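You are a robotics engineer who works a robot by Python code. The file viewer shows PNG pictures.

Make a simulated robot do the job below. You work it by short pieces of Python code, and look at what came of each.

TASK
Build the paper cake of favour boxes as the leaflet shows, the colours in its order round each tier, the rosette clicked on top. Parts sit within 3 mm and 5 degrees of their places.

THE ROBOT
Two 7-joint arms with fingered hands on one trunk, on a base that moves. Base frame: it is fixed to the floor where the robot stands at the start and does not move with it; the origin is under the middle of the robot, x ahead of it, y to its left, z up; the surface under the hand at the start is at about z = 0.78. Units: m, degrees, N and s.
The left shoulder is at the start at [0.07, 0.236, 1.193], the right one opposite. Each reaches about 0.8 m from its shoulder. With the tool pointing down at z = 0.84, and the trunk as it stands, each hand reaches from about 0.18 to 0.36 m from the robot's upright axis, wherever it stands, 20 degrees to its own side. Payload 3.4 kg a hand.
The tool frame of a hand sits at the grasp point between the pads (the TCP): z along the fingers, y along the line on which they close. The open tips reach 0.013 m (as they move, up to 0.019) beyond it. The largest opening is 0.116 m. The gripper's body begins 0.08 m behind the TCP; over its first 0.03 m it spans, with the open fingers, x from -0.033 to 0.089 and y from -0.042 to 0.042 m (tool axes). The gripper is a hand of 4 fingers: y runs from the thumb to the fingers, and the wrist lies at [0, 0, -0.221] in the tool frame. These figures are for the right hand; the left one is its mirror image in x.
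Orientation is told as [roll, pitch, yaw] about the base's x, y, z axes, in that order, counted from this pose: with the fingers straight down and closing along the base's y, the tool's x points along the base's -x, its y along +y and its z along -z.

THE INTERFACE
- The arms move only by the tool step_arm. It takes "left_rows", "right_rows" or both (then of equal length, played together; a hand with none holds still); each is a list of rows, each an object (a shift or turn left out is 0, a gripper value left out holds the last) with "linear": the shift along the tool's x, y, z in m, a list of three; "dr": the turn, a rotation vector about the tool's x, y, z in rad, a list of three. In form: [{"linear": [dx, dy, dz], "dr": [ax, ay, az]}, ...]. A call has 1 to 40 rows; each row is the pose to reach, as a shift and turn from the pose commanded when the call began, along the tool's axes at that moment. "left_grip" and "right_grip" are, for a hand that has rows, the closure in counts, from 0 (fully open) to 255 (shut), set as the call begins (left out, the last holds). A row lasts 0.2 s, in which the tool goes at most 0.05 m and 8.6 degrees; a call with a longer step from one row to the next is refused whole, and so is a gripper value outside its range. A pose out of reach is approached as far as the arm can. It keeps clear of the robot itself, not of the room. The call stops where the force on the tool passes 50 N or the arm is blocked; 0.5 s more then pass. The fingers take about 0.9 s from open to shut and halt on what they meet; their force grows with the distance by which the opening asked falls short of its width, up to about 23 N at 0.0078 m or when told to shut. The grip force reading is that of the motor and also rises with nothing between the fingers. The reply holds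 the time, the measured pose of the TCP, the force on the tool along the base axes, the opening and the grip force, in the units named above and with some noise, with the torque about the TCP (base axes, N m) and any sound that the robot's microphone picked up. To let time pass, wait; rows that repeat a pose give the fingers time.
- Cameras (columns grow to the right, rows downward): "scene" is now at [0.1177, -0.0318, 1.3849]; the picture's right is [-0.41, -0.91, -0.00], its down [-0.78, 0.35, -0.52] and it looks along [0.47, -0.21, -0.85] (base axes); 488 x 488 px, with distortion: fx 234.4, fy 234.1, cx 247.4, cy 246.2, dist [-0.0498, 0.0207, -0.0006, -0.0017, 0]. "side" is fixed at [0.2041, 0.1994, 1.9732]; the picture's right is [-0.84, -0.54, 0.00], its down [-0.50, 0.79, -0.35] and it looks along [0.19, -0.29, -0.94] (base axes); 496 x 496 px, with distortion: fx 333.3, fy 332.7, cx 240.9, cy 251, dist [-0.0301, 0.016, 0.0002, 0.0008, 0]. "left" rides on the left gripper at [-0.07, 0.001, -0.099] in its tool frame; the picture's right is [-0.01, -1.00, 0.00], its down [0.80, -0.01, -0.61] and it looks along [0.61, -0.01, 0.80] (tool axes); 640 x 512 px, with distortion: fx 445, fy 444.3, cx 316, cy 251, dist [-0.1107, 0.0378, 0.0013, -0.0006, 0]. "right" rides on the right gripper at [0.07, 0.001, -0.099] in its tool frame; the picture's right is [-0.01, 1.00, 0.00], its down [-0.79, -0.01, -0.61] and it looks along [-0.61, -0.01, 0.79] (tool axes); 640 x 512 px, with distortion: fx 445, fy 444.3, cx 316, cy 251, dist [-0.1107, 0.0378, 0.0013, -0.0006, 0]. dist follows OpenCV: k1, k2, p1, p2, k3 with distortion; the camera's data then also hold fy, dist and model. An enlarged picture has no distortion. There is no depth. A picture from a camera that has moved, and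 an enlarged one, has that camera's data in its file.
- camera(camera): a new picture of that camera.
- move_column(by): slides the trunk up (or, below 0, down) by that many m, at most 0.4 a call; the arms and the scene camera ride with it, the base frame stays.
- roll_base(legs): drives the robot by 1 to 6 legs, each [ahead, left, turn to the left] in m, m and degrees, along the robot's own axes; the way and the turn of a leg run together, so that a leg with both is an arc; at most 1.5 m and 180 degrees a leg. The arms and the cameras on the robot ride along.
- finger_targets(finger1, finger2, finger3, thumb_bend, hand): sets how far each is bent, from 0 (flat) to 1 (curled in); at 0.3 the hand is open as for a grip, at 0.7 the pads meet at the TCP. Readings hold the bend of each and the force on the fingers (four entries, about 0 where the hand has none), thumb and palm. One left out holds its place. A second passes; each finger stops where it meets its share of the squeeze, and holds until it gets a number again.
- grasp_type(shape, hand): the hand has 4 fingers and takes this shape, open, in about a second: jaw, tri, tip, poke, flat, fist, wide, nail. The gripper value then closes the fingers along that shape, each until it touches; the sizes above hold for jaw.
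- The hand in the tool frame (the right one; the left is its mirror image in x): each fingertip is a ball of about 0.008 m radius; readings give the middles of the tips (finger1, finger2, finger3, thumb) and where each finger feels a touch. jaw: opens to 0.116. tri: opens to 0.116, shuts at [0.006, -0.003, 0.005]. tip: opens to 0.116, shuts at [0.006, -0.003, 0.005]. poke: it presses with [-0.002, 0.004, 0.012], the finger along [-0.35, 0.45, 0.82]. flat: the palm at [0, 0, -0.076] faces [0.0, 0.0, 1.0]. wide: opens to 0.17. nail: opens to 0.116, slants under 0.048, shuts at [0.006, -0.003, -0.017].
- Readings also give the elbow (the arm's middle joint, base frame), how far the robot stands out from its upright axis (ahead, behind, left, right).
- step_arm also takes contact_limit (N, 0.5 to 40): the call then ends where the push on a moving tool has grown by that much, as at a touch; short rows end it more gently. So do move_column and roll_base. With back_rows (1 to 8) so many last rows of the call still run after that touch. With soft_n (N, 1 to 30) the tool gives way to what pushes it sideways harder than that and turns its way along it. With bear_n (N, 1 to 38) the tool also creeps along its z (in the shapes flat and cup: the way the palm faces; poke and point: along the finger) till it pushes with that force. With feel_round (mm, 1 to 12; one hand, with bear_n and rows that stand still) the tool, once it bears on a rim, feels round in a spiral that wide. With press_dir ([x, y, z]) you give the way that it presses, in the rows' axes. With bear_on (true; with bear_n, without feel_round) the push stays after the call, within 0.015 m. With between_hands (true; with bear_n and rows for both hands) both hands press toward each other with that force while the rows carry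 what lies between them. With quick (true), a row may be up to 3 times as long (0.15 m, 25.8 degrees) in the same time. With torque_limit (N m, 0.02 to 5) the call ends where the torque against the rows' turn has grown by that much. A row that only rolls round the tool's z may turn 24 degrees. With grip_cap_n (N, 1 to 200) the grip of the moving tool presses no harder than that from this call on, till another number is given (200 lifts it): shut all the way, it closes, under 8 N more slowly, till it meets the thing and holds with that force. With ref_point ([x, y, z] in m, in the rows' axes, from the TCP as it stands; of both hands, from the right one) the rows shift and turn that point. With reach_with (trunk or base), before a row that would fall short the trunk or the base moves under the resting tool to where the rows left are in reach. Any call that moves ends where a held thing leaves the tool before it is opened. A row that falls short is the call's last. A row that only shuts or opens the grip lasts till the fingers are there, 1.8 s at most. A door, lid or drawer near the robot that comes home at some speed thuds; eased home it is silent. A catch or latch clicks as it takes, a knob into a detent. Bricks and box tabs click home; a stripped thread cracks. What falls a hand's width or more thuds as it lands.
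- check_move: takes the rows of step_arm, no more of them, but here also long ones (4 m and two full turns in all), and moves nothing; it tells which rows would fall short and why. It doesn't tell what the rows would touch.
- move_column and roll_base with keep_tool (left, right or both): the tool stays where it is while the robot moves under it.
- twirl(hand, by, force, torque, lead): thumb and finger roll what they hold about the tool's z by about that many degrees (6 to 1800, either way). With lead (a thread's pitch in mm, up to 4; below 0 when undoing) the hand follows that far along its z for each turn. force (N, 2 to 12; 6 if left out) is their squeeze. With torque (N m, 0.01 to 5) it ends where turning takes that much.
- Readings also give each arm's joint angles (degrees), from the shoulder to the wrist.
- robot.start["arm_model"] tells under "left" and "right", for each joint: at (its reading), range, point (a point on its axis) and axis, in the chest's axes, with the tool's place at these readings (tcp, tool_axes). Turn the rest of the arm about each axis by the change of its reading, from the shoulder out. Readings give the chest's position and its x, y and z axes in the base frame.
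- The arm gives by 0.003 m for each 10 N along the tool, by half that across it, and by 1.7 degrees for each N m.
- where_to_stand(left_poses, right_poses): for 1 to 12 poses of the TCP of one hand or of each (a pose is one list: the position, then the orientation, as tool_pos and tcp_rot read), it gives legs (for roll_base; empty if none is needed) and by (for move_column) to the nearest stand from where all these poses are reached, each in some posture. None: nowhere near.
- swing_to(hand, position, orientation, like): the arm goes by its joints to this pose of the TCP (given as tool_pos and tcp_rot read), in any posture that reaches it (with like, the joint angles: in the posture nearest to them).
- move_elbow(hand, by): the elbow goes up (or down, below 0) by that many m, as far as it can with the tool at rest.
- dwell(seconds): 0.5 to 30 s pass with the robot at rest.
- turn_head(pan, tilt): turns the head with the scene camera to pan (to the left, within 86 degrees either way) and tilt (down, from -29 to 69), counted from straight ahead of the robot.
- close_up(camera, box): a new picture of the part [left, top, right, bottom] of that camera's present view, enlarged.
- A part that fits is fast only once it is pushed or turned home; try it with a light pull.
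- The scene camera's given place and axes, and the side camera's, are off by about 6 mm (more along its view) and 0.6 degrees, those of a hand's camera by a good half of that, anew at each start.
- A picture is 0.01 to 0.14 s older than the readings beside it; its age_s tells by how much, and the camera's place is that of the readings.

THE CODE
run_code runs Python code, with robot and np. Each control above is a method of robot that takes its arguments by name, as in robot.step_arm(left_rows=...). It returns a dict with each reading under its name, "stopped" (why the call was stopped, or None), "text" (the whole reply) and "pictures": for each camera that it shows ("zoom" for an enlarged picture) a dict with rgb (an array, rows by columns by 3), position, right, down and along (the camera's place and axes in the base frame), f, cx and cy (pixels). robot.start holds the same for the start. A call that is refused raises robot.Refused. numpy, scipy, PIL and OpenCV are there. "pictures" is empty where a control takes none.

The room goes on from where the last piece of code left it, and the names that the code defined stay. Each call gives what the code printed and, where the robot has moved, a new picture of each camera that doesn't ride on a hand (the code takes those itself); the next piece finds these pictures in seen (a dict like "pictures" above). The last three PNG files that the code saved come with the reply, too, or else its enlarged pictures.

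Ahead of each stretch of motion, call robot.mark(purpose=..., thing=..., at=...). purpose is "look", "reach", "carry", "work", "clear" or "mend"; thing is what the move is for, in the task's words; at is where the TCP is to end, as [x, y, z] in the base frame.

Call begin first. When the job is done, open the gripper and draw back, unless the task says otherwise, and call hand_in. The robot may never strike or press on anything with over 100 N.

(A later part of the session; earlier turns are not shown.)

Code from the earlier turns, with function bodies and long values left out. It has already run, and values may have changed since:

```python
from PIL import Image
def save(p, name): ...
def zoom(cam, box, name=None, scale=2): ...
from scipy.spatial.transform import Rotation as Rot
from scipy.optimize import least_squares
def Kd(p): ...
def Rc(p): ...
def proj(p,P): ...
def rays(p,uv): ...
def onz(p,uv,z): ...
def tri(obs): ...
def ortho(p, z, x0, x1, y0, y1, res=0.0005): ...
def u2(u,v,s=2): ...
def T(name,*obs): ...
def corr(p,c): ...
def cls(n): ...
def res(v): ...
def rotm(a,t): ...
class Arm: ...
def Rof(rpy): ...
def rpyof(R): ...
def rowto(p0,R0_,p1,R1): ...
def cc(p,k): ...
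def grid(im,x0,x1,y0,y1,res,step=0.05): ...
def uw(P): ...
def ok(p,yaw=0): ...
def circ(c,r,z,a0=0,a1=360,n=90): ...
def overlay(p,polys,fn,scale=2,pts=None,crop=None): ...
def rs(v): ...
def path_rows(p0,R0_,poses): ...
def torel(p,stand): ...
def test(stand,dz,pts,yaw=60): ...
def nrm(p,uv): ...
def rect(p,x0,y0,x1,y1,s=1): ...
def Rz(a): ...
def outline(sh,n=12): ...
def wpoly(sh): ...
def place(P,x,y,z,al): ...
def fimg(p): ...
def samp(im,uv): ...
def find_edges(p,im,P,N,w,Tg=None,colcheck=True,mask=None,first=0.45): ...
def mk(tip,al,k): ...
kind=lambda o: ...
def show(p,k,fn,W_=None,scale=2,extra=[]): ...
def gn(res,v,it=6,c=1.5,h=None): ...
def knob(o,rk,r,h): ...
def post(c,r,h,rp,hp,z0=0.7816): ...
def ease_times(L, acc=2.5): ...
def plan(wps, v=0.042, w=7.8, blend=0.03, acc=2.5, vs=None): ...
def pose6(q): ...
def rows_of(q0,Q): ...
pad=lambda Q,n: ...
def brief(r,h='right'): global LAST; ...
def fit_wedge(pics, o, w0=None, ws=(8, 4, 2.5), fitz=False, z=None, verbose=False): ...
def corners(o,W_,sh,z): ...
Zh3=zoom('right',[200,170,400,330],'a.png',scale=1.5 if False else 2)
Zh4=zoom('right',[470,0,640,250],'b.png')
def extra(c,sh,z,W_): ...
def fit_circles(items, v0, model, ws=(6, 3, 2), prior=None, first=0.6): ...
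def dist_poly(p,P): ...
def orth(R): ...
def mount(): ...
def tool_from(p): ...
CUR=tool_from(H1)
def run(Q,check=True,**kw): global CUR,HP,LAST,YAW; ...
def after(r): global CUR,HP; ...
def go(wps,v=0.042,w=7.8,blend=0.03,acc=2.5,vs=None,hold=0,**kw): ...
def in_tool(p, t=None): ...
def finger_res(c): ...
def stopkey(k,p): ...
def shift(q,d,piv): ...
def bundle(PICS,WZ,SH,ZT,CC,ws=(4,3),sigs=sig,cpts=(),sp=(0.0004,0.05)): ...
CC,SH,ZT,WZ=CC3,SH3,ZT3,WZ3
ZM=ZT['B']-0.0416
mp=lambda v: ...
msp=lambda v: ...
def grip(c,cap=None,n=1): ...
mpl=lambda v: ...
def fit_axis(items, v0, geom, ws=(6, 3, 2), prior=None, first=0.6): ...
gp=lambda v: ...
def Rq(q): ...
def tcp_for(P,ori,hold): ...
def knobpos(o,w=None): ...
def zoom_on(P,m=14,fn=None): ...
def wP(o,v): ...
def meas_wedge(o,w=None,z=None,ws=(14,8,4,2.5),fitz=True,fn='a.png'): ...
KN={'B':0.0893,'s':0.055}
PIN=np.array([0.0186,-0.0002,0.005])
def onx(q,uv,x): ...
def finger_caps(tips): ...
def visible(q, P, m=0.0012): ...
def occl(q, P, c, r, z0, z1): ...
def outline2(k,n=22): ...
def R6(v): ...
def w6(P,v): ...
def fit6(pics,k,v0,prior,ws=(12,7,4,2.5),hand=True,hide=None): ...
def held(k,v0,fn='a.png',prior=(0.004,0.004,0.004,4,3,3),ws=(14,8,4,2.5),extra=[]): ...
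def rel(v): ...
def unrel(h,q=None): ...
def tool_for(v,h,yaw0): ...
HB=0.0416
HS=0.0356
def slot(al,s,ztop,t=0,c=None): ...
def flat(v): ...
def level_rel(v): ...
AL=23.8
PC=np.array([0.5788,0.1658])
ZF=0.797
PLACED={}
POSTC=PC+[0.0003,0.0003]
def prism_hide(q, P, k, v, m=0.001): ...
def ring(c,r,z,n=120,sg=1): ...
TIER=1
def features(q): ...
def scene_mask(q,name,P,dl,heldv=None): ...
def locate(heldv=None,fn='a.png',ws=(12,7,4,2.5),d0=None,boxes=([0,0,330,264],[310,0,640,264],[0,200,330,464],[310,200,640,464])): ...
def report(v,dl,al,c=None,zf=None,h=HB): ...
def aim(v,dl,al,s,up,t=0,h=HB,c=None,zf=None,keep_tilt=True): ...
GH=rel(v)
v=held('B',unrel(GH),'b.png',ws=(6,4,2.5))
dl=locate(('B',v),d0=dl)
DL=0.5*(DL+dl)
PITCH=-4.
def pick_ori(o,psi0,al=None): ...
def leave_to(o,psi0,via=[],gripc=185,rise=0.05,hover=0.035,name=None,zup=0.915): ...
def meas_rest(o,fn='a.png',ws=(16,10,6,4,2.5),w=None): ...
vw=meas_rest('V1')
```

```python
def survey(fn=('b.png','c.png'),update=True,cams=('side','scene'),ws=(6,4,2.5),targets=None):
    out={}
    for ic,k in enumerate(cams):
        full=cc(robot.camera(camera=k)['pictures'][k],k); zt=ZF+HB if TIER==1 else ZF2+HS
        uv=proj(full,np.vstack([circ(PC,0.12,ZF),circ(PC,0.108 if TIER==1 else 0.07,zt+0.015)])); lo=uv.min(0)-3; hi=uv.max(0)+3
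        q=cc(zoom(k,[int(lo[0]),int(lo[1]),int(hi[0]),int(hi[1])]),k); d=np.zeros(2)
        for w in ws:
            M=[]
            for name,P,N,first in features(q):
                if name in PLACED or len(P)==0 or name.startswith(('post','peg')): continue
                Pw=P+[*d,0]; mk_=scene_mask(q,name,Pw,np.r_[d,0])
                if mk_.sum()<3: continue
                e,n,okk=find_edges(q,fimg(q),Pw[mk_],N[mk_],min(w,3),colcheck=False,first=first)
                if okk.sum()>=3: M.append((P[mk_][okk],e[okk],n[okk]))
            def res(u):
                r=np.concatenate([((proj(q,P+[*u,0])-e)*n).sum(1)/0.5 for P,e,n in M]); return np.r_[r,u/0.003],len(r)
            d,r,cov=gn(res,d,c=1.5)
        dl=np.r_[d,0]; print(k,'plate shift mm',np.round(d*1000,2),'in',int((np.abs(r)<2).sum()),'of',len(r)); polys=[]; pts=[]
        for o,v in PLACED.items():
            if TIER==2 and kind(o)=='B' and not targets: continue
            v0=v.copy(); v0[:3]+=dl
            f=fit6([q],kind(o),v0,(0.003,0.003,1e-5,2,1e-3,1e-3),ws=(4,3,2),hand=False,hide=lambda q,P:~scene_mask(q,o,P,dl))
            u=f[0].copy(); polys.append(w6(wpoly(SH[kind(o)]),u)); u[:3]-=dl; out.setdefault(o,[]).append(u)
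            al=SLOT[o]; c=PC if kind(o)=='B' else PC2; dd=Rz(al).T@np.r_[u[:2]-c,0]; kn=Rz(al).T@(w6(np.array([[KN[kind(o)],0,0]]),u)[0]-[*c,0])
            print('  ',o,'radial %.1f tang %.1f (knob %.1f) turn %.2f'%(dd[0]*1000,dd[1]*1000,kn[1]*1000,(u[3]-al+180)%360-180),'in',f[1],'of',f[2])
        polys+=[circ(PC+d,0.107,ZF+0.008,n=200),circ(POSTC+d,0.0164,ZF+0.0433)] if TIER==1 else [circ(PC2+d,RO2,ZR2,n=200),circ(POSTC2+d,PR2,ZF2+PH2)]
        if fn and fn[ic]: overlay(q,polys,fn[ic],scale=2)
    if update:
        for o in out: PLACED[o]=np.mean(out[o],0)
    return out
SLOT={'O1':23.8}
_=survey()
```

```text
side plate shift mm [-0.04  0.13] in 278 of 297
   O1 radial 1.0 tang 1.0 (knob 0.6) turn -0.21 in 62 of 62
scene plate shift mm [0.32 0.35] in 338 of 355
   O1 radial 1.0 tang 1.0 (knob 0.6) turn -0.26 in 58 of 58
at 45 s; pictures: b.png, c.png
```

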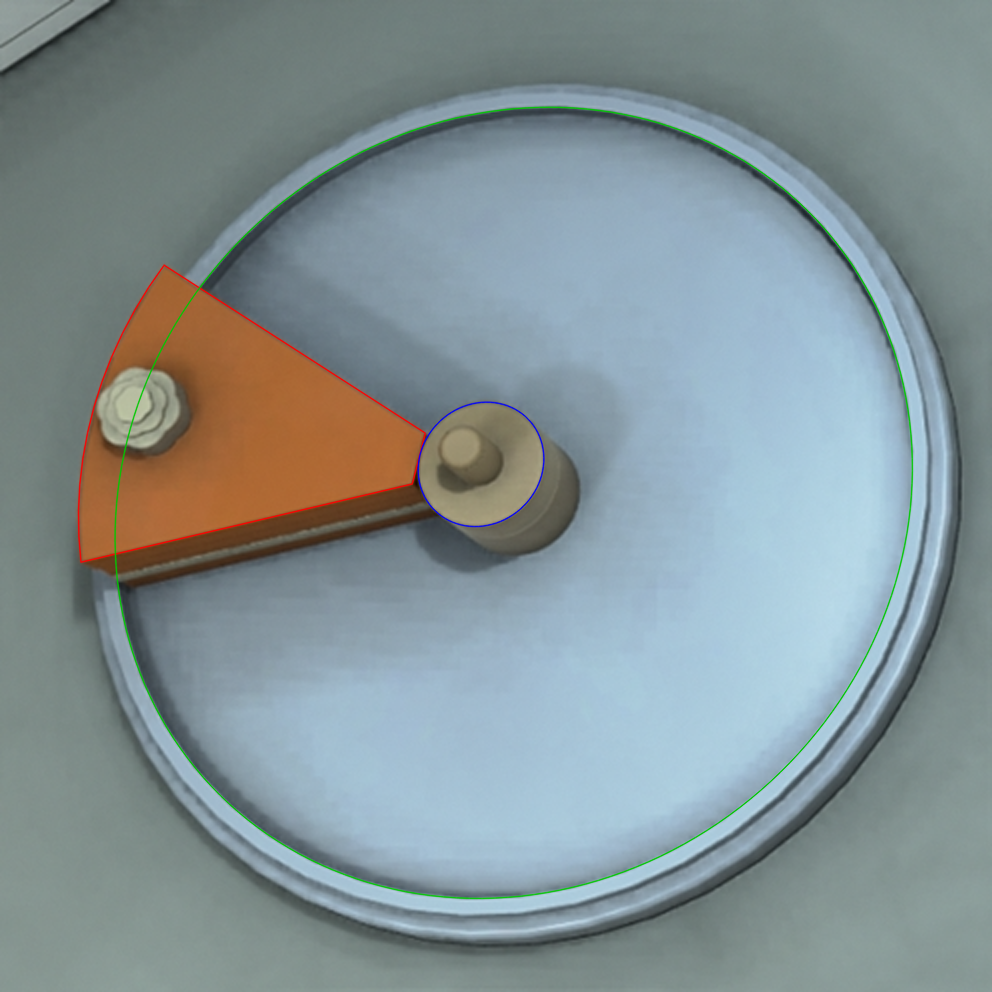

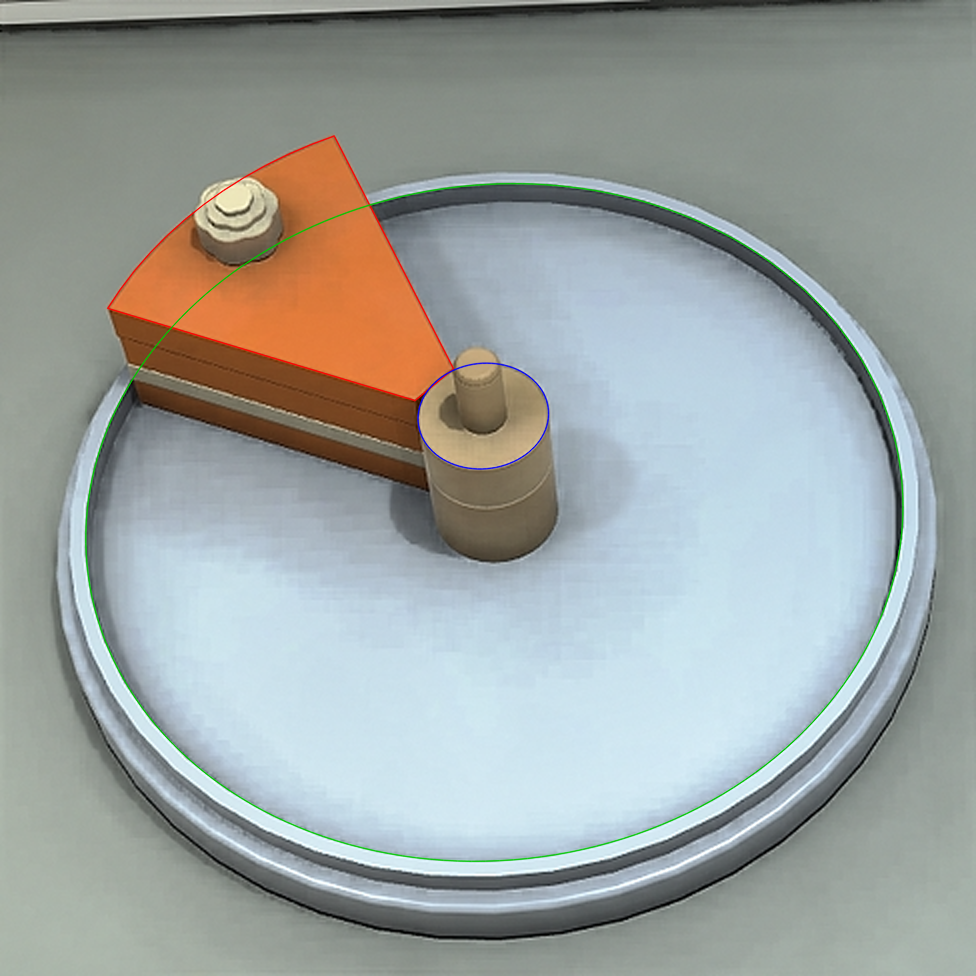

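```python
A0=24.1; SLOT={o:A0-45*i for i,o in enumerate(['O1','V1','Ga','Pa','O2','V2','Gb','Pb'])}
def knob_in_tool(v,k): return Rq(CUR).T@(w6(np.array([[KN[k],0,0]]),v)[0]-CUR[:3])
def pinch(o,vw,dz=0.0085,cap=8):
    k=kind(o); kn=w6(np.array([[KN[k],0,0]]),vw)[0]; ori=pick_ori(o,CUR[3],vw[3])
    tg=tcp_for(kn+[0,0,dz],ori,PIN); t1=tg.copy(); t1[2]+=0.013
    go([t1,tg],v=0.011,blend=0.01,acc=1.5)
    v=held(k,vw,'a.png',prior=(0.003,0.003,0.002,2,0.1,0.1),ws=(8,5,2.5)); kn=w6(np.array([[KN[k],0,0]]),v)[0]
    e=Rz(CUR[3]).T@(CUR[:3]+Rq(CUR)@PIN-kn); print('   tips from knob foot mm (across, along, up)',np.round(e*1000,1))
    if abs(e[0])>0.0016 or abs(e[1])>0.003 or e[2]>0.0102: raise RuntimeError('tips off the knob')
    r=grip(255,cap)
    if min(r['right_finger forces'][0],r['right_finger forces'][4])<4: raise RuntimeError('weak grip')
    v=held(k,v,'a.png',ws=(8,5,2.5)); print('   knob in tool',np.round(knob_in_tool(v,k)*1000,1)); return v
def carry(o,v,al,yaw,name,via=[],s=0.009,t=-0.002,up=0.015,ztravel=0.872,gh=None):
    global GH
    k=kind(o); h=HB if k=='B' else HS; zf=ZF if k=='B' else ZF2; c=PC if k=='B' else PC2
    GH=level_rel(v) if gh is None else gh
    tg=slot(al,s,zf+h+up,t,c); tg[:3]+=DL; hov=tool_for(tg,GH,yaw); u=hov.copy(); u[2]+=ztravel-(zf+up)
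    l=CUR.copy(); l[2]+=min(ztravel,0.875)-ZM-0.008
    fin=slot(al,0.0012,zf+h,0,c); robot.mark(purpose='carry',thing=name,at=tool_for(fin,GH,yaw)[:3].tolist())
    go([l]+list(via)+[u,hov],vs=[0.025]+[0.042]*(len(via)+1)+[0.025],blend=0.025)
    return look(o,al)
def look(o,al,ws=(16,9,5,2.5),d0=None):
    global GH
    k=kind(o); v=held(k,unrel(GH),'b.png',ws=ws); g=rel(v); print('   turned in the pinch',np.round(np.degrees(Rot.from_matrix(GH[1].T@g[1]).as_rotvec()),2),'knob',np.round(knob_in_tool(v,k)*1000,1)); GH=g
    dl=locate((k,v),d0=d0); report(v,dl,al,*((PC,ZF,HB) if k=='B' else (PC2,ZF2,HS))); return v,dl
v=pinch('V1',vw)
v,dl=carry('V1',v,SLOT['V1'],-111,'purple wedge box')
```

```text
t 46.4 stop None pos [0.3162, -0.1896, 0.845] rot [0.0, -4.0, -16.9] F [0.5, -0.2, 0.6] T [-0.03, 0.04, 0.01] w 0.0333 gf 0.0
   q [48.0, 118.8, -88.9, 125.9, 81.9, -45.6, -62.0] elbow [0.0706, -0.1959, 1.2696] chest [0.0811, 0.2946, 1.1948] ff [0.0, 0.0, 0.0, 0.0, 1.0, 0.0]
   >> right joints allow a turn about the tool's z of: [230.0, -110.0]
   rows 4 err mm [ 0.9 -0.7 -0.2] deg [ 0.01  0.02 -0.01]
held [ 0.2725 -0.2717  0.8298 73.0357 -0.1498 -0.1809] in 56 of 60 med 0.13 sd [0.06 0.04 0.09 0.05 0.09 0.08]
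   tips from knob foot mm (across, along, up) [0.  0.1 8.4]
t 47.8 stop None pos [0.3162, -0.1894, 0.8452] rot [-0.1, -4.0, -16.9] F [-0.4, -0.6, 1.0] T [-0.02, 0.02, -0.03] w 0.0153 gf 0.0
   q [48.0, 118.7, -88.9, 125.9, 81.8, -45.6, -61.9] elbow [0.0706, -0.1959, 1.2696] chest [0.081, 0.2948, 1.1948] ff [0.1, 0.1, 0.0, 0.0, 1.4, 0.1]
   >> right joints allow a turn about the tool's z of: [230.0, -110.0]
   tips [[0.0193, 0.0193, 0.0056], [-0.0191, 0.0092, 0.0051], [-0.0191, -0.0094, 0.0037], [0.0192, -0.0182, 0.0041]]
Traceback (most recent call last):
  File "code52", line 27, in <module>
    v=pinch('V1',vw)
  File "code52", line 12, in pinch
    if min(r['right_finger forces'][0],r['right_finger forces'][4])<4: raise RuntimeError('weak grip')
                                                                       ^^^^^^^^^^^^^^^^^^^^^^^^^^^^^^^
RuntimeError: weak grip
at 48 s; pictures: scene, side, a.png
```

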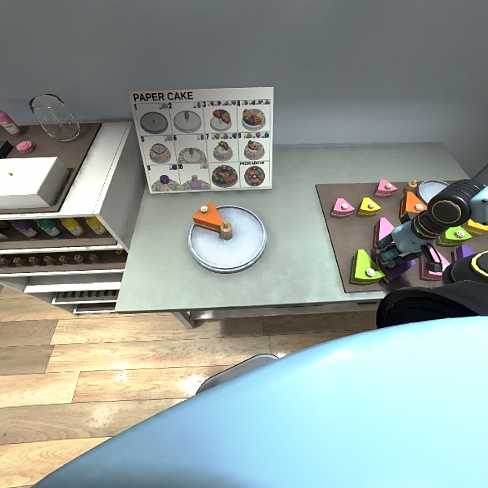

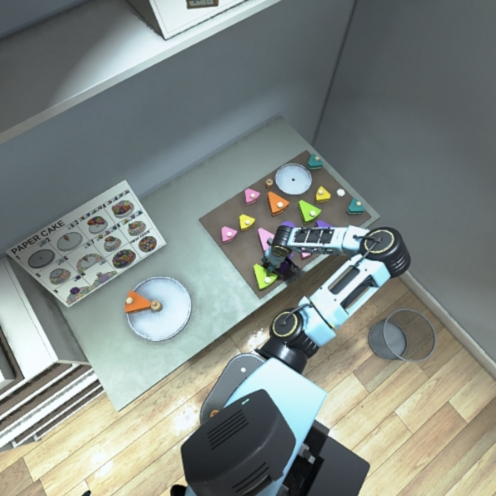

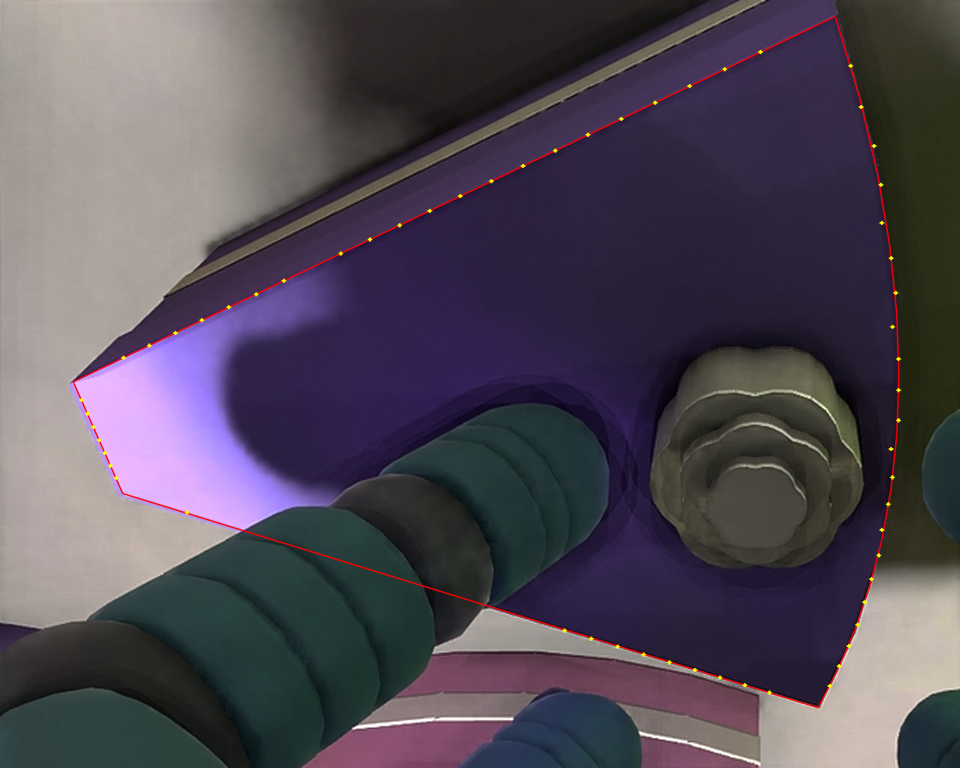

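```python
r=grip(255,8)
assert min(r['right_finger forces'][0],r['right_finger forces'][4])>4
v=held('B',vw,'a.png',ws=(8,5,2.5)); print('   knob in tool',np.round(knob_in_tool(v,'B')*1000,1))
v,dl=carry('V1',v,SLOT['V1'],-111,'purple wedge box')
```

```text
t 48.6 stop None pos [0.3163, -0.1895, 0.8448] rot [-0.1, -4.0, -16.9] F [-0.6, -0.4, 0.4] T [0.01, -0.01, -0.01] w 0.0141 gf 8.3
   q [48.0, 118.7, -88.9, 125.9, 81.8, -45.5, -61.9] elbow [0.072, -0.1946, 1.2661] chest [0.0811, 0.2947, 1.1948] ff [6.3, 0.0, 0.0, 0.0, 6.9, 0.0]
   >> right joints allow a turn about the tool's z of: [230.0, -110.0]
   tips [[0.0196, 0.0152, 0.004], [-0.0195, 0.006, 0.0039], [-0.0186, -0.0065, 0.0034], [0.0187, -0.0156, 0.0043]]
held [ 0.2727 -0.2714  0.8288 73.0965  0.9034 -1.863 ] in 45 of 46 med 0.1 sd [0.06 0.05 0.13 0.07 0.36 0.26]
   knob in tool [19.1 -0.1 11.5]
t 53.8 stop None pos [0.6652, 0.113, 0.8646] rot [0.2, -4.2, -110.9] F [0.4, -0.3, -0.6] T [0.01, -0.04, 0.03] w 0.0135 gf 3.5
   q [65.7, 20.2, -64.7, 57.4, 59.5, -93.9, 52.7] elbow [0.4004, -0.011, 1.1003] chest [0.0831, 0.2957, 1.1951] ff [3.0, 0.1, 0.0, 0.0, 3.1, 0.0]
   >> right joints allow a turn about the tool's z of: [150.0, -220.0]
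   rows 20 err mm [-0.4  0.3 -1.3] deg [-0.05  0.04 -0.15]
held [  0.5881   0.1611   0.8507 -22.4696   1.123   -0.1628] in 33 of 43 med 0.54 sd [0.06 0.09 0.16 0.09 0.38 0.3 ]
   turned in the pinch [ 1.27 -0.13 -1.52] knob [17.5  0.4 13.1]
map->hand mm [ 1.24 -0.23 -0.41] deg [-0.03 -0.02  0.01] sd [0.21 0.05 0.21] {'rim in': [23, 23], 'floor': [16, 17], 'post top': [16, 20], 'O1': [20, 20], 'rim out': [10, 10]}
apex radial 9.1 tang -1.3 up 12.5 mm; turn -1.57 deg; tilt [ 1.12 -0.16]
at 54 s; pictures: scene, side, b.png, a.png
```

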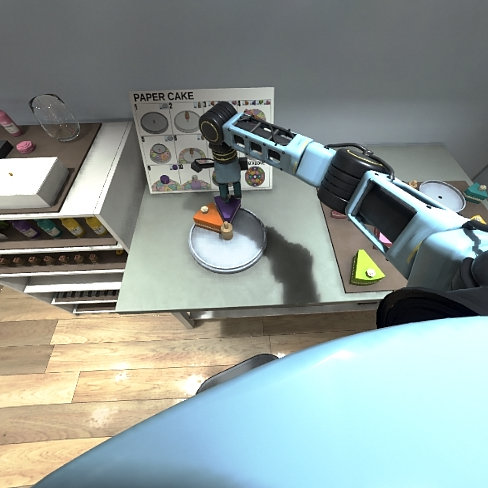

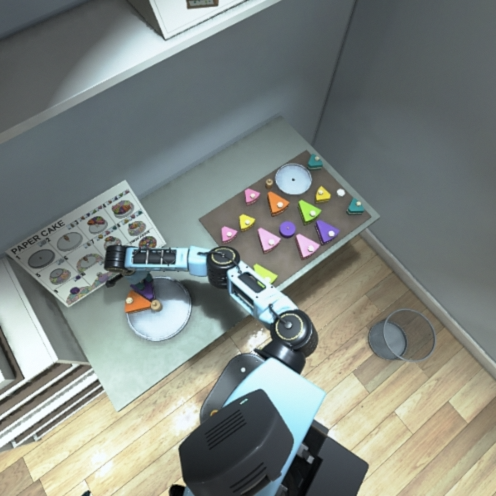

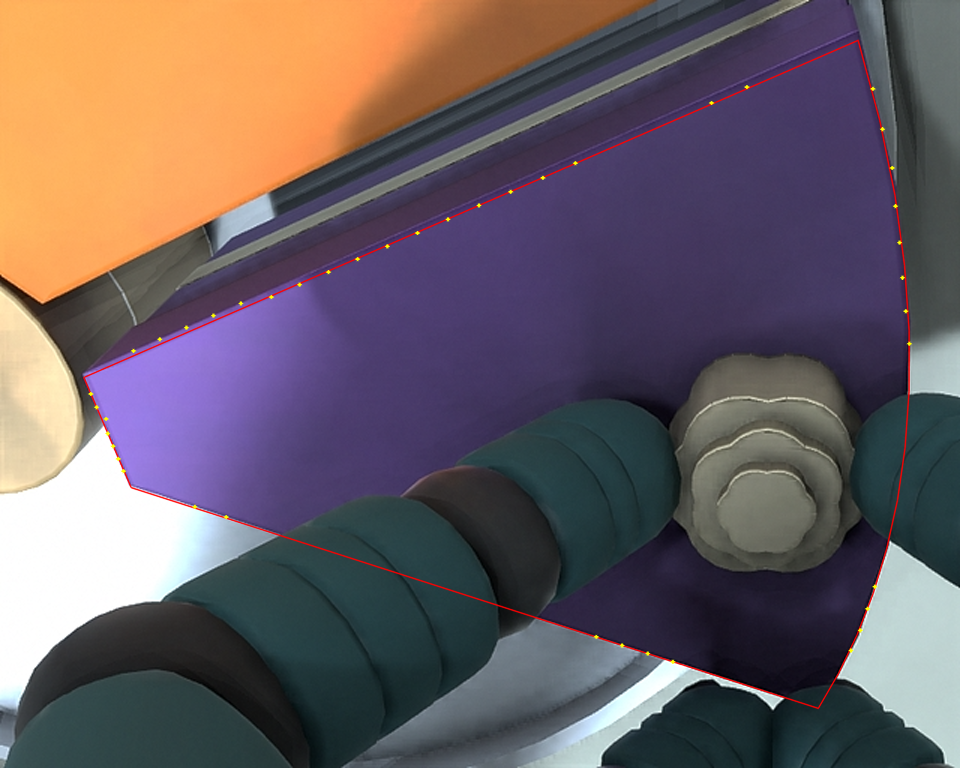

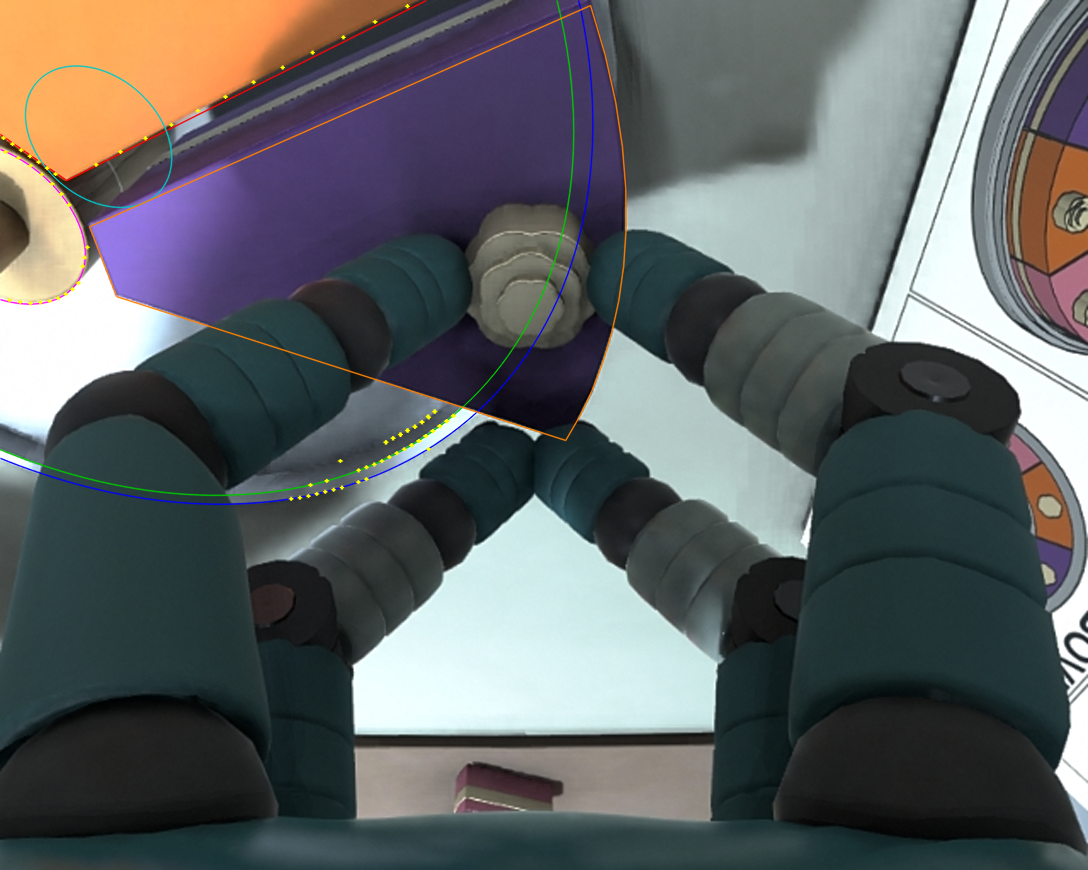

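```python
zh4=cc(Zh4,'right'); zh3=cc(Zh3,'right')
for p,o,i,l in [(zh4,'G2',2,[(975,373),(916,338),(864,302),(834,287),(796,260)]),(zh4,'y2',2,[(1180,684),(1113,638),(1086,619),(1052,594),(1005,561)]),(zh3,'t2',1,[(689,329),(690,241),(692,201),(692,155),(694,87)])]:
    c=onz(p,u2(*l[0]),ZT[kind(o)])[0]
    print(o,[round((ZT[kind(o)]-least_squares(lambda z:proj(p,[c[0],c[1],z[0]])[0]-u2(*uv),[0.8]).x[0])*1000,1) for uv in l])
def find_edges(p,im,P,N,w,Tg=None,colcheck=True,mask=None,first=0.45,span=None,sign=0):
    uv=proj(p,P); T_=np.cross([0,0,1.],N) if Tg is None else Tg
    t=proj(p,P+T_*1e-4)-uv; t/=np.linalg.norm(t,axis=1)[:,None]; n=np.c_[t[:,1],-t[:,0]]
    o=proj(p,P+N*1e-4)-uv; n*=np.sign((n*o).sum(1))[:,None]
    s=np.arange(-w-1,w+1.01,0.25); ks=np.linspace(-1.5,1.5,5) if span is None else np.linspace(-span,span,int(2*span+1))
    C=sum(samp(im,uv[:,None]+n[:,None]*s[None,:,None]+t[:,None]*k) for k in ks)/len(ks)
    dC=C[:,4:]-C[:,:-4]; g=np.linalg.norm(dC,axis=2); sg=s[2:-2]
    if sign: g=np.maximum(0,sign*dC.sum(2))/1.7
    q=np.zeros_like(uv); okk=np.zeros(len(P),bool); ins=np.zeros((len(P),3))
    H_,W_=im.shape[:2]; depth=(P-p['position'])@np.array(p['along'])
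    for i in range(len(P)):
        gi=g[i]; m=gi.max()
        if m<6 or depth[i]<0.02 or not(w+3<uv[i,0]<W_-w-3 and w+3<uv[i,1]<H_-w-3): continue
        pk=[j for j in range(1,len(gi)-1) if gi[j]>=gi[j-1] and gi[j]>gi[j+1] and gi[j]>max(5,first*m)]
        if not pk: continue
        j=pk[0]; d=0.5*(gi[j-1]-gi[j+1])/(gi[j-1]-2*gi[j]+gi[j+1]); q[i]=uv[i]+n[i]*(sg[j]+0.25*d); okk[i]=True
        ins[i]=samp(im,(q[i]-n[i]*3.5)[None])[0]
    if mask is not None: okk&=mask
    if colcheck and okk.sum()>5:
        ch=(ins+10)/(ins+10).sum(1)[:,None]; med=np.median(ch[okk],0); okk&=np.linalg.norm(ch-med,axis=1)<0.075
    return q,n,okk
q=zoom_on(w6(wpoly(SH['B']),v),m=30); save(q,'a.png'); Image.open('a.png').resize((1280,1024),Image.BICUBIC).point(lambda x:int(255*(x/255)**0.7)).save('a.png')
Zs_=zoom('scene',[185,175,270,260],'c.png')
```

```text
G2 [np.float64(0.0), np.float64(11.6), np.float64(23.6), np.float64(30.5), np.float64(41.0)]
y2 [np.float64(-0.0), np.float64(12.4), np.float64(17.8), np.float64(25.1), np.float64(35.8)]
t2 [np.float64(-0.0), np.float64(11.7), np.float64(17.4), np.float64(24.2), np.float64(35.1)]
at 54 s; pictures: a.png, c.png
```

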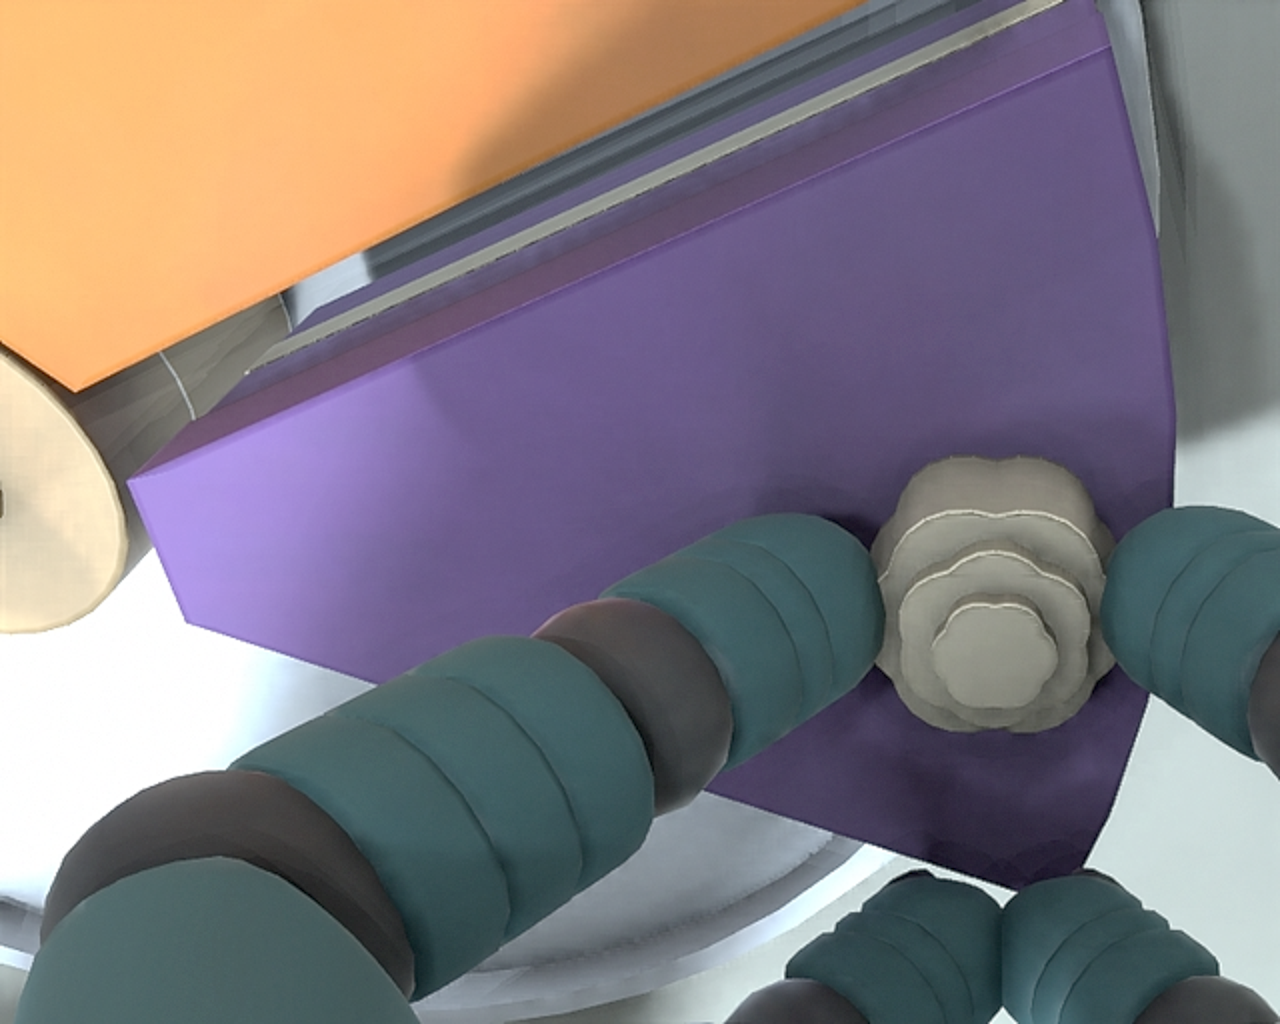

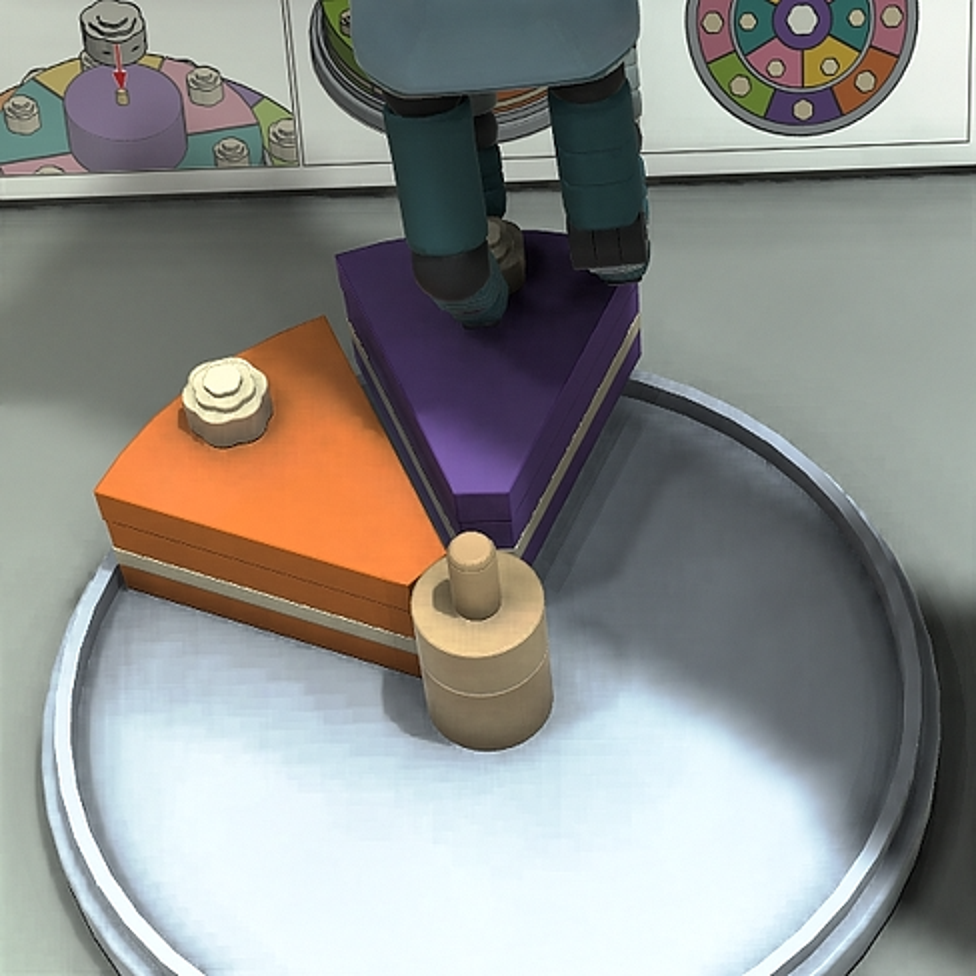

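```python
BAND={'B':(0.024,0.031),'s':(0.018,0.025)}
def mimg(p):
    if '_m' not in p: p['_m']=np.repeat(fimg(p).min(2)[:,:,None],3,2)
    return p['_m']
def fit6(pics,k,v0,prior,ws=(12,7,4,2.5),hand=True,hide=None,band=True):
    v=np.array(v0,float); v0=v.copy(); P,N=outline2(k); prior=np.array(prior,float); TG=np.cross([0,0,1.],N); dn=np.tile([0,0,-1.],(len(P),1))
    for w in ws:
        M=[]
        for q in pics:
            R=R6(v); Pw=w6(P,v); D=q['position']-Pw; fac=((N@R.T)*D).sum(1)/np.linalg.norm(D,axis=1)
            def vis(Pw):
                m=visible(q,Pw) if hand else np.ones(len(P),bool)
                m&=~occl(q,Pw,w6(np.array([[KN[k],0,0]]),v)[0],0.0125 if k=='B' else 0.0105,v[2],v[2]+0.015)
                return m if hide is None else m&~hide(q,Pw)
            mk_=vis(Pw)
            if band and w>4.5: mk_&=fac<0.12
            e,n,okk=find_edges(q,fimg(q),Pw,N@R.T,w,Tg=TG@R.T,colcheck=False,mask=mk_,first=0.5 if hand else 0.33,span=5 if hand else 2)
            if okk.sum()>=4: M.append((q,e[okk],n[okk],P[okk],0.7))
            if band:
                for d,sg in zip(BAND[k],(1,-1)):
                    Pb=P+[0,0,-d]+N*0.0001; Pw=w6(Pb,v); mk_=vis(Pw)&(fac>0.12)
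                    e,n,okk=find_edges(q,mimg(q),Pw,dn@R.T,w,Tg=TG@R.T,colcheck=False,mask=mk_,first=0.95,span=5 if hand else 2,sign=sg)
                    if okk.sum()>=4: M.append((q,e[okk],n[okk],Pb[okk],1.0))
        def res(u):
            r=np.concatenate([((proj(q,w6(Pl,u))-e)*n).sum(1)/s for q,e,n,Pl,s in M]); return np.r_[r,(u-v0)/prior],len(r)
        v,r,cov=gn(res,v,c=max(1,w/2))
    return v,int((np.abs(r[:-6])<2).sum()),len(r)-6,float(np.median(np.abs(r[:-6]))*0.7),M,np.sqrt(np.diag(cov))
def held(k,v0,fn='a.png',prior=(0.004,0.004,0.004,4,3,3),ws=(14,8,4,2.5),extra=[],hide=None):
    q=zoom_on(w6(wpoly(SH[k]),v0),m=24); f=fit6([q],k,v0,prior,ws,hide=hide); v=f[0]
    print('held',v,'in',f[1],'of',f[2],'med',round(f[3],2),'sd',np.round(f[5]*[1000,1000,1000,1,1,1],2))
    overlay(q,[w6(wpoly(SH[k]),v)]+extra,fn,scale=1.5,pts=np.vstack([m[1] for m in f[4]])); return v
def look(o,al,ws=(14,9,6,4,2.5),d0=None):
    global GH
    k=kind(o); d=DL if d0 is None else d0
    def hide(q,P):
        h=np.zeros(len(P),bool)
        for o2,u in PLACED.items():
            u=u.copy(); u[:3]+=d; h|=prism_hide(q,P,kind(o2),u,0.0012)
        return h
    v=held(k,unrel(GH),'b.png',ws=ws,hide=hide); g=rel(v); print('   turned in the pinch',np.round(np.degrees(Rot.from_matrix(GH[1].T@g[1]).as_rotvec()),2),'knob',np.round(knob_in_tool(v,k)*1000,1)); GH=g
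    dl=locate((k,v),d0=d0); report(v,dl,al,*((PC,ZF,HB) if k=='B' else (PC2,ZF2,HS))); return v,dl
v,dl=look('V1',SLOT['V1'],d0=dl)
zs=cc(Zs_,'scene'); u=v.copy(); u[:3]-=dl
fo=fit6([zs],'B',PLACED['O1'],(0.003,0.003,1e-5,1e-3,1e-3,1e-3),ws=(5,3,2),hand=False,band=False); ds=fo[0][:3]-PLACED['O1'][:3]; u[:3]+=ds
f=fit6([zs],'B',u,(0.003,0.003,0.0005,2,2,2),ws=(4,3,2),hand=False); print(f[1:4],f[5]); report(f[0],ds,SLOT['V1'])
_=overlay(zs,[w6(wpoly(SH['B']),f[0]),w6(wpoly(SH['B']),fo[0])],'c.png',pts=np.vstack([m[1] for m in f[4]]))
```

```text
held [  0.5882   0.1614   0.8509 -22.5571  -1.0108   0.4318] in 90 of 91 med 0.29 sd [0.05 0.05 0.14 0.06 0.11 0.22]
   turned in the pinch [-2.13  0.59 -0.09] knob [17.8  0.5 13.8]
map->hand mm [ 1.24 -0.23 -0.42] deg [-0.03 -0.02  0.01] sd [0.21 0.05 0.21] {'rim in': [23, 23], 'floor': [16, 17], 'post top': [17, 21], 'O1': [20, 20], 'rim out': [10, 10]}
apex radial 9.1 tang -0.9 up 12.7 mm; turn -1.66 deg; tilt [-1.01  0.43]
(136, 145, 0.15882284274957975) [0.0004 0.0002 0.0005 0.1226 0.1974 0.2101]
apex radial 8.9 tang -1.2 up 12.3 mm; turn -1.48 deg; tilt [-0.17 -0.97]
at 54 s; pictures: b.png, a.png, c.png
```

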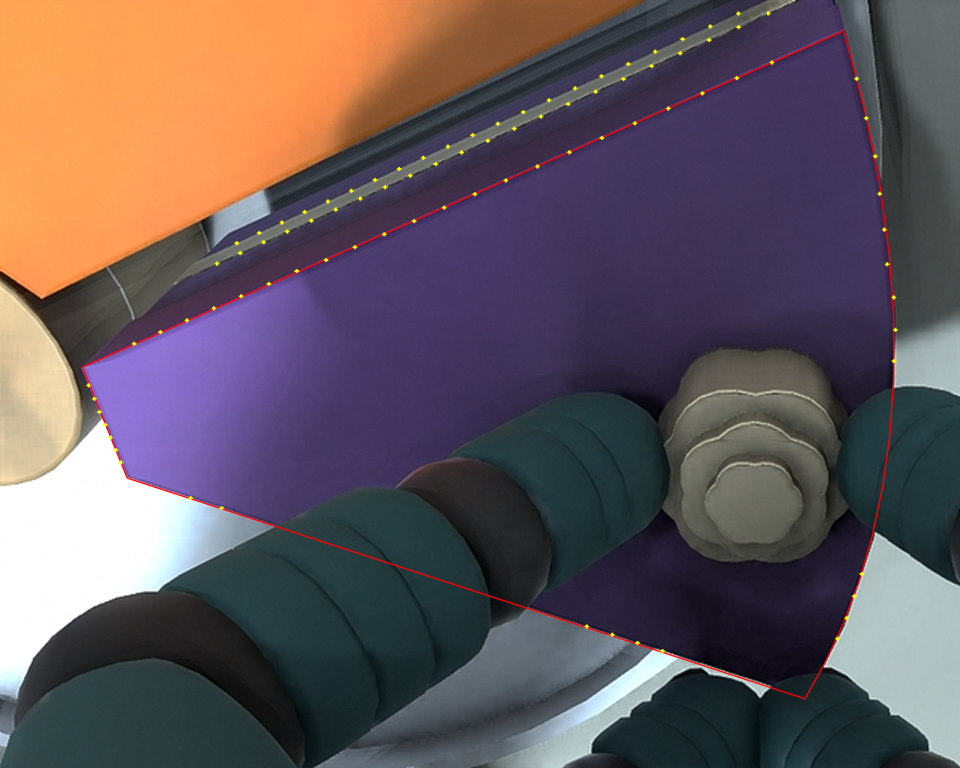

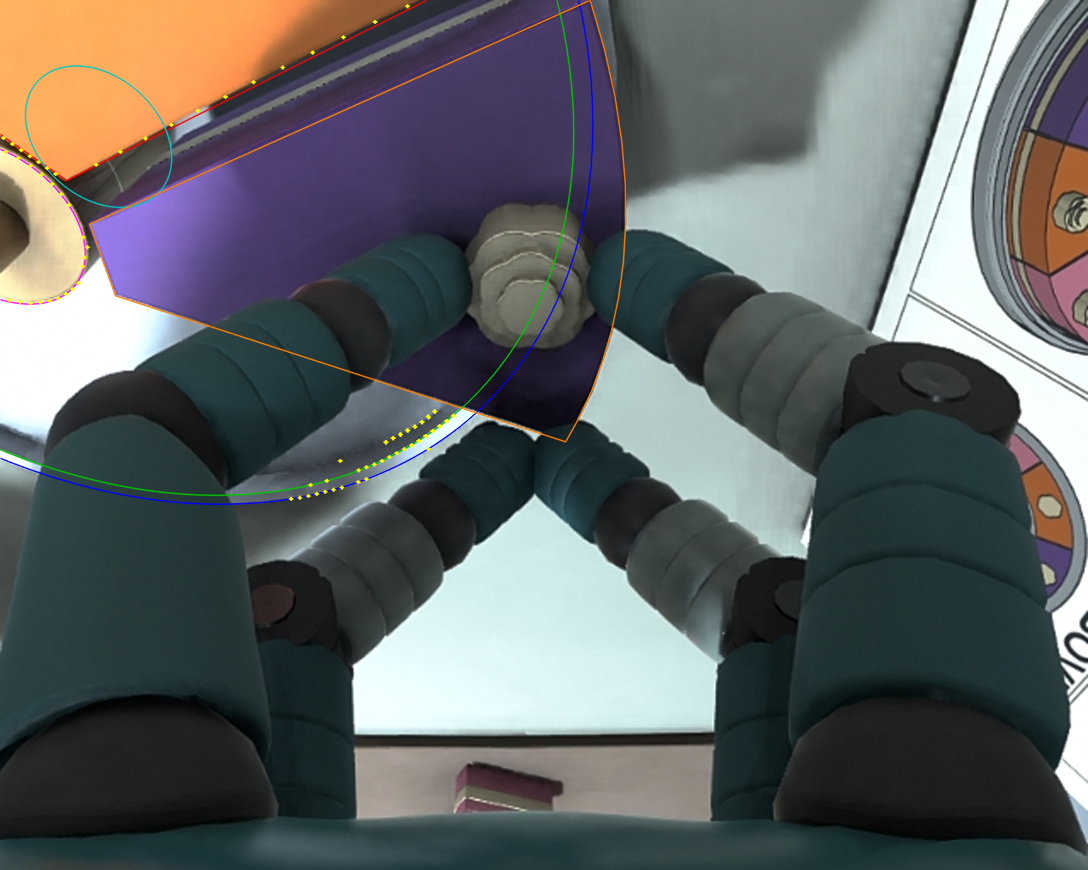

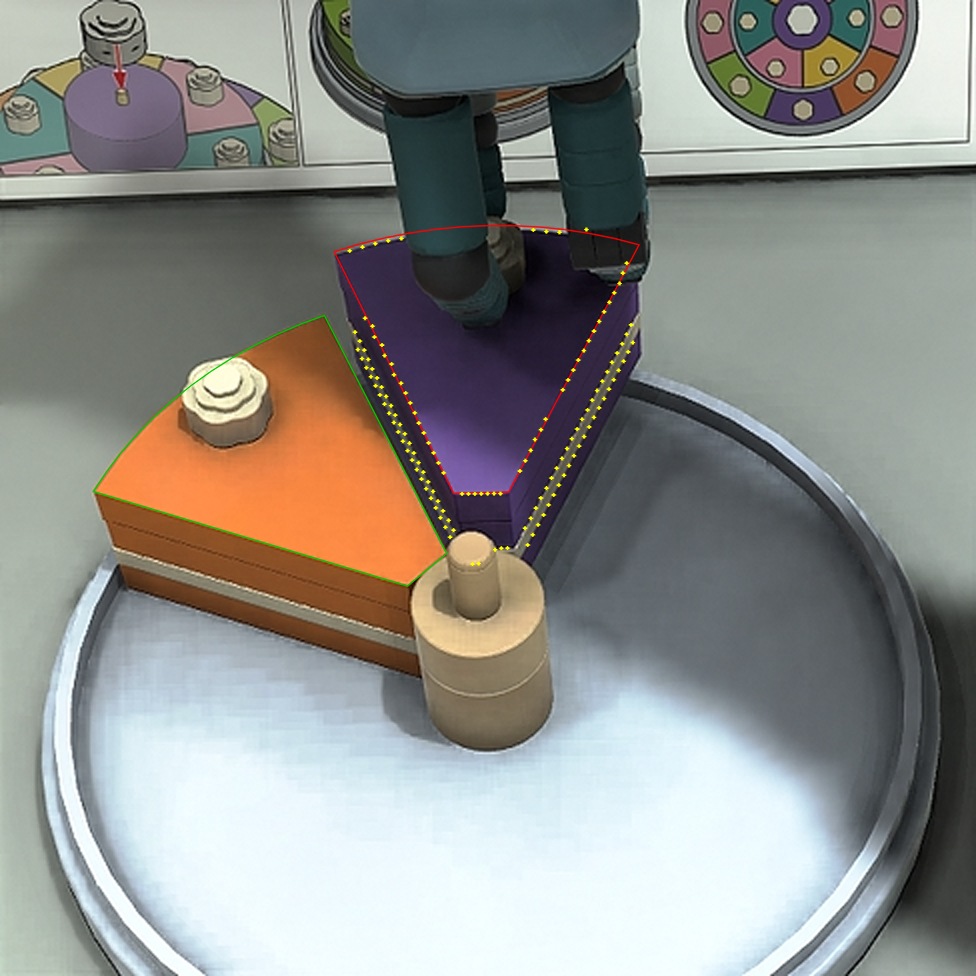

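```python
def seat(o,v,dl,al,s=0.0013,t=0.0,down=-0.0003,rim=0.0105,lim=3):
    global GH
    k=kind(o); kw=dict(h=HB,c=PC,zf=ZF) if k=='B' else dict(h=HS,c=PC2,zf=ZF2)
    GH=rel(v); a=aim(v,dl,al,s,rim,t,**kw); b=aim(v,dl,al,s,down,t,**kw)
    Q=np.vstack([plan([CUR,a],v=0.004,w=1.5,acc=1),plan([a,b],v=0.004,w=1.5,acc=1)])
    r=run(Q,contact_limit=lim); return look(o,al,ws=(6,4,2.5),d0=dl)
v,dl=seat('V1',v,dl,SLOT['V1'])
Zs_=zoom('scene',[185,175,270,260],'c.png')
```

```text
t 55.8 stop None pos [0.6597, 0.1179, 0.8525] rot [0.1, -4.4, -109.3] F [-0.3, -0.5, -0.3] T [0.02, -0.03, -0.01] w 0.0135 gf 3.1
   q [64.3, 19.9, -65.2, 58.1, 58.8, -92.9, 52.2] elbow [0.3932, -0.0119, 1.0897] chest [0.0831, 0.2958, 1.1951] ff [3.0, 0.0, 0.0, 0.1, 3.0, 0.1]
   >> right joints allow a turn about the tool's z of: [150.0, -220.0]
   rows 8 err mm [-0.3  0.7  0.7] deg [-0.07 -0.04 -0.2 ]
held [  0.5803   0.1652   0.8381 -19.752   -1.1305  -0.3955] in 34 of 39 med 0.34 sd [0.05 0.08 0.15 0.09 0.42 0.31]
   turned in the pinch [ 0.08 -0.88  1.21] knob [18.8  0.  12.8]
map->hand mm [ 1.03  0.52 -0.06] deg [ 0.04 -0.07  0.02] sd [0.09 0.04 0.11] {'post top': [13, 25], 'O1': [14, 21], 'rim out': [12, 14], 'rim in': [3, 3]}
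apex radial 0.8 tang -0.9 up -0.4 mm; turn 1.15 deg; tilt [-1.13 -0.4 ]
at 56 s; pictures: scene, side, b.png, a.png, c.png
```

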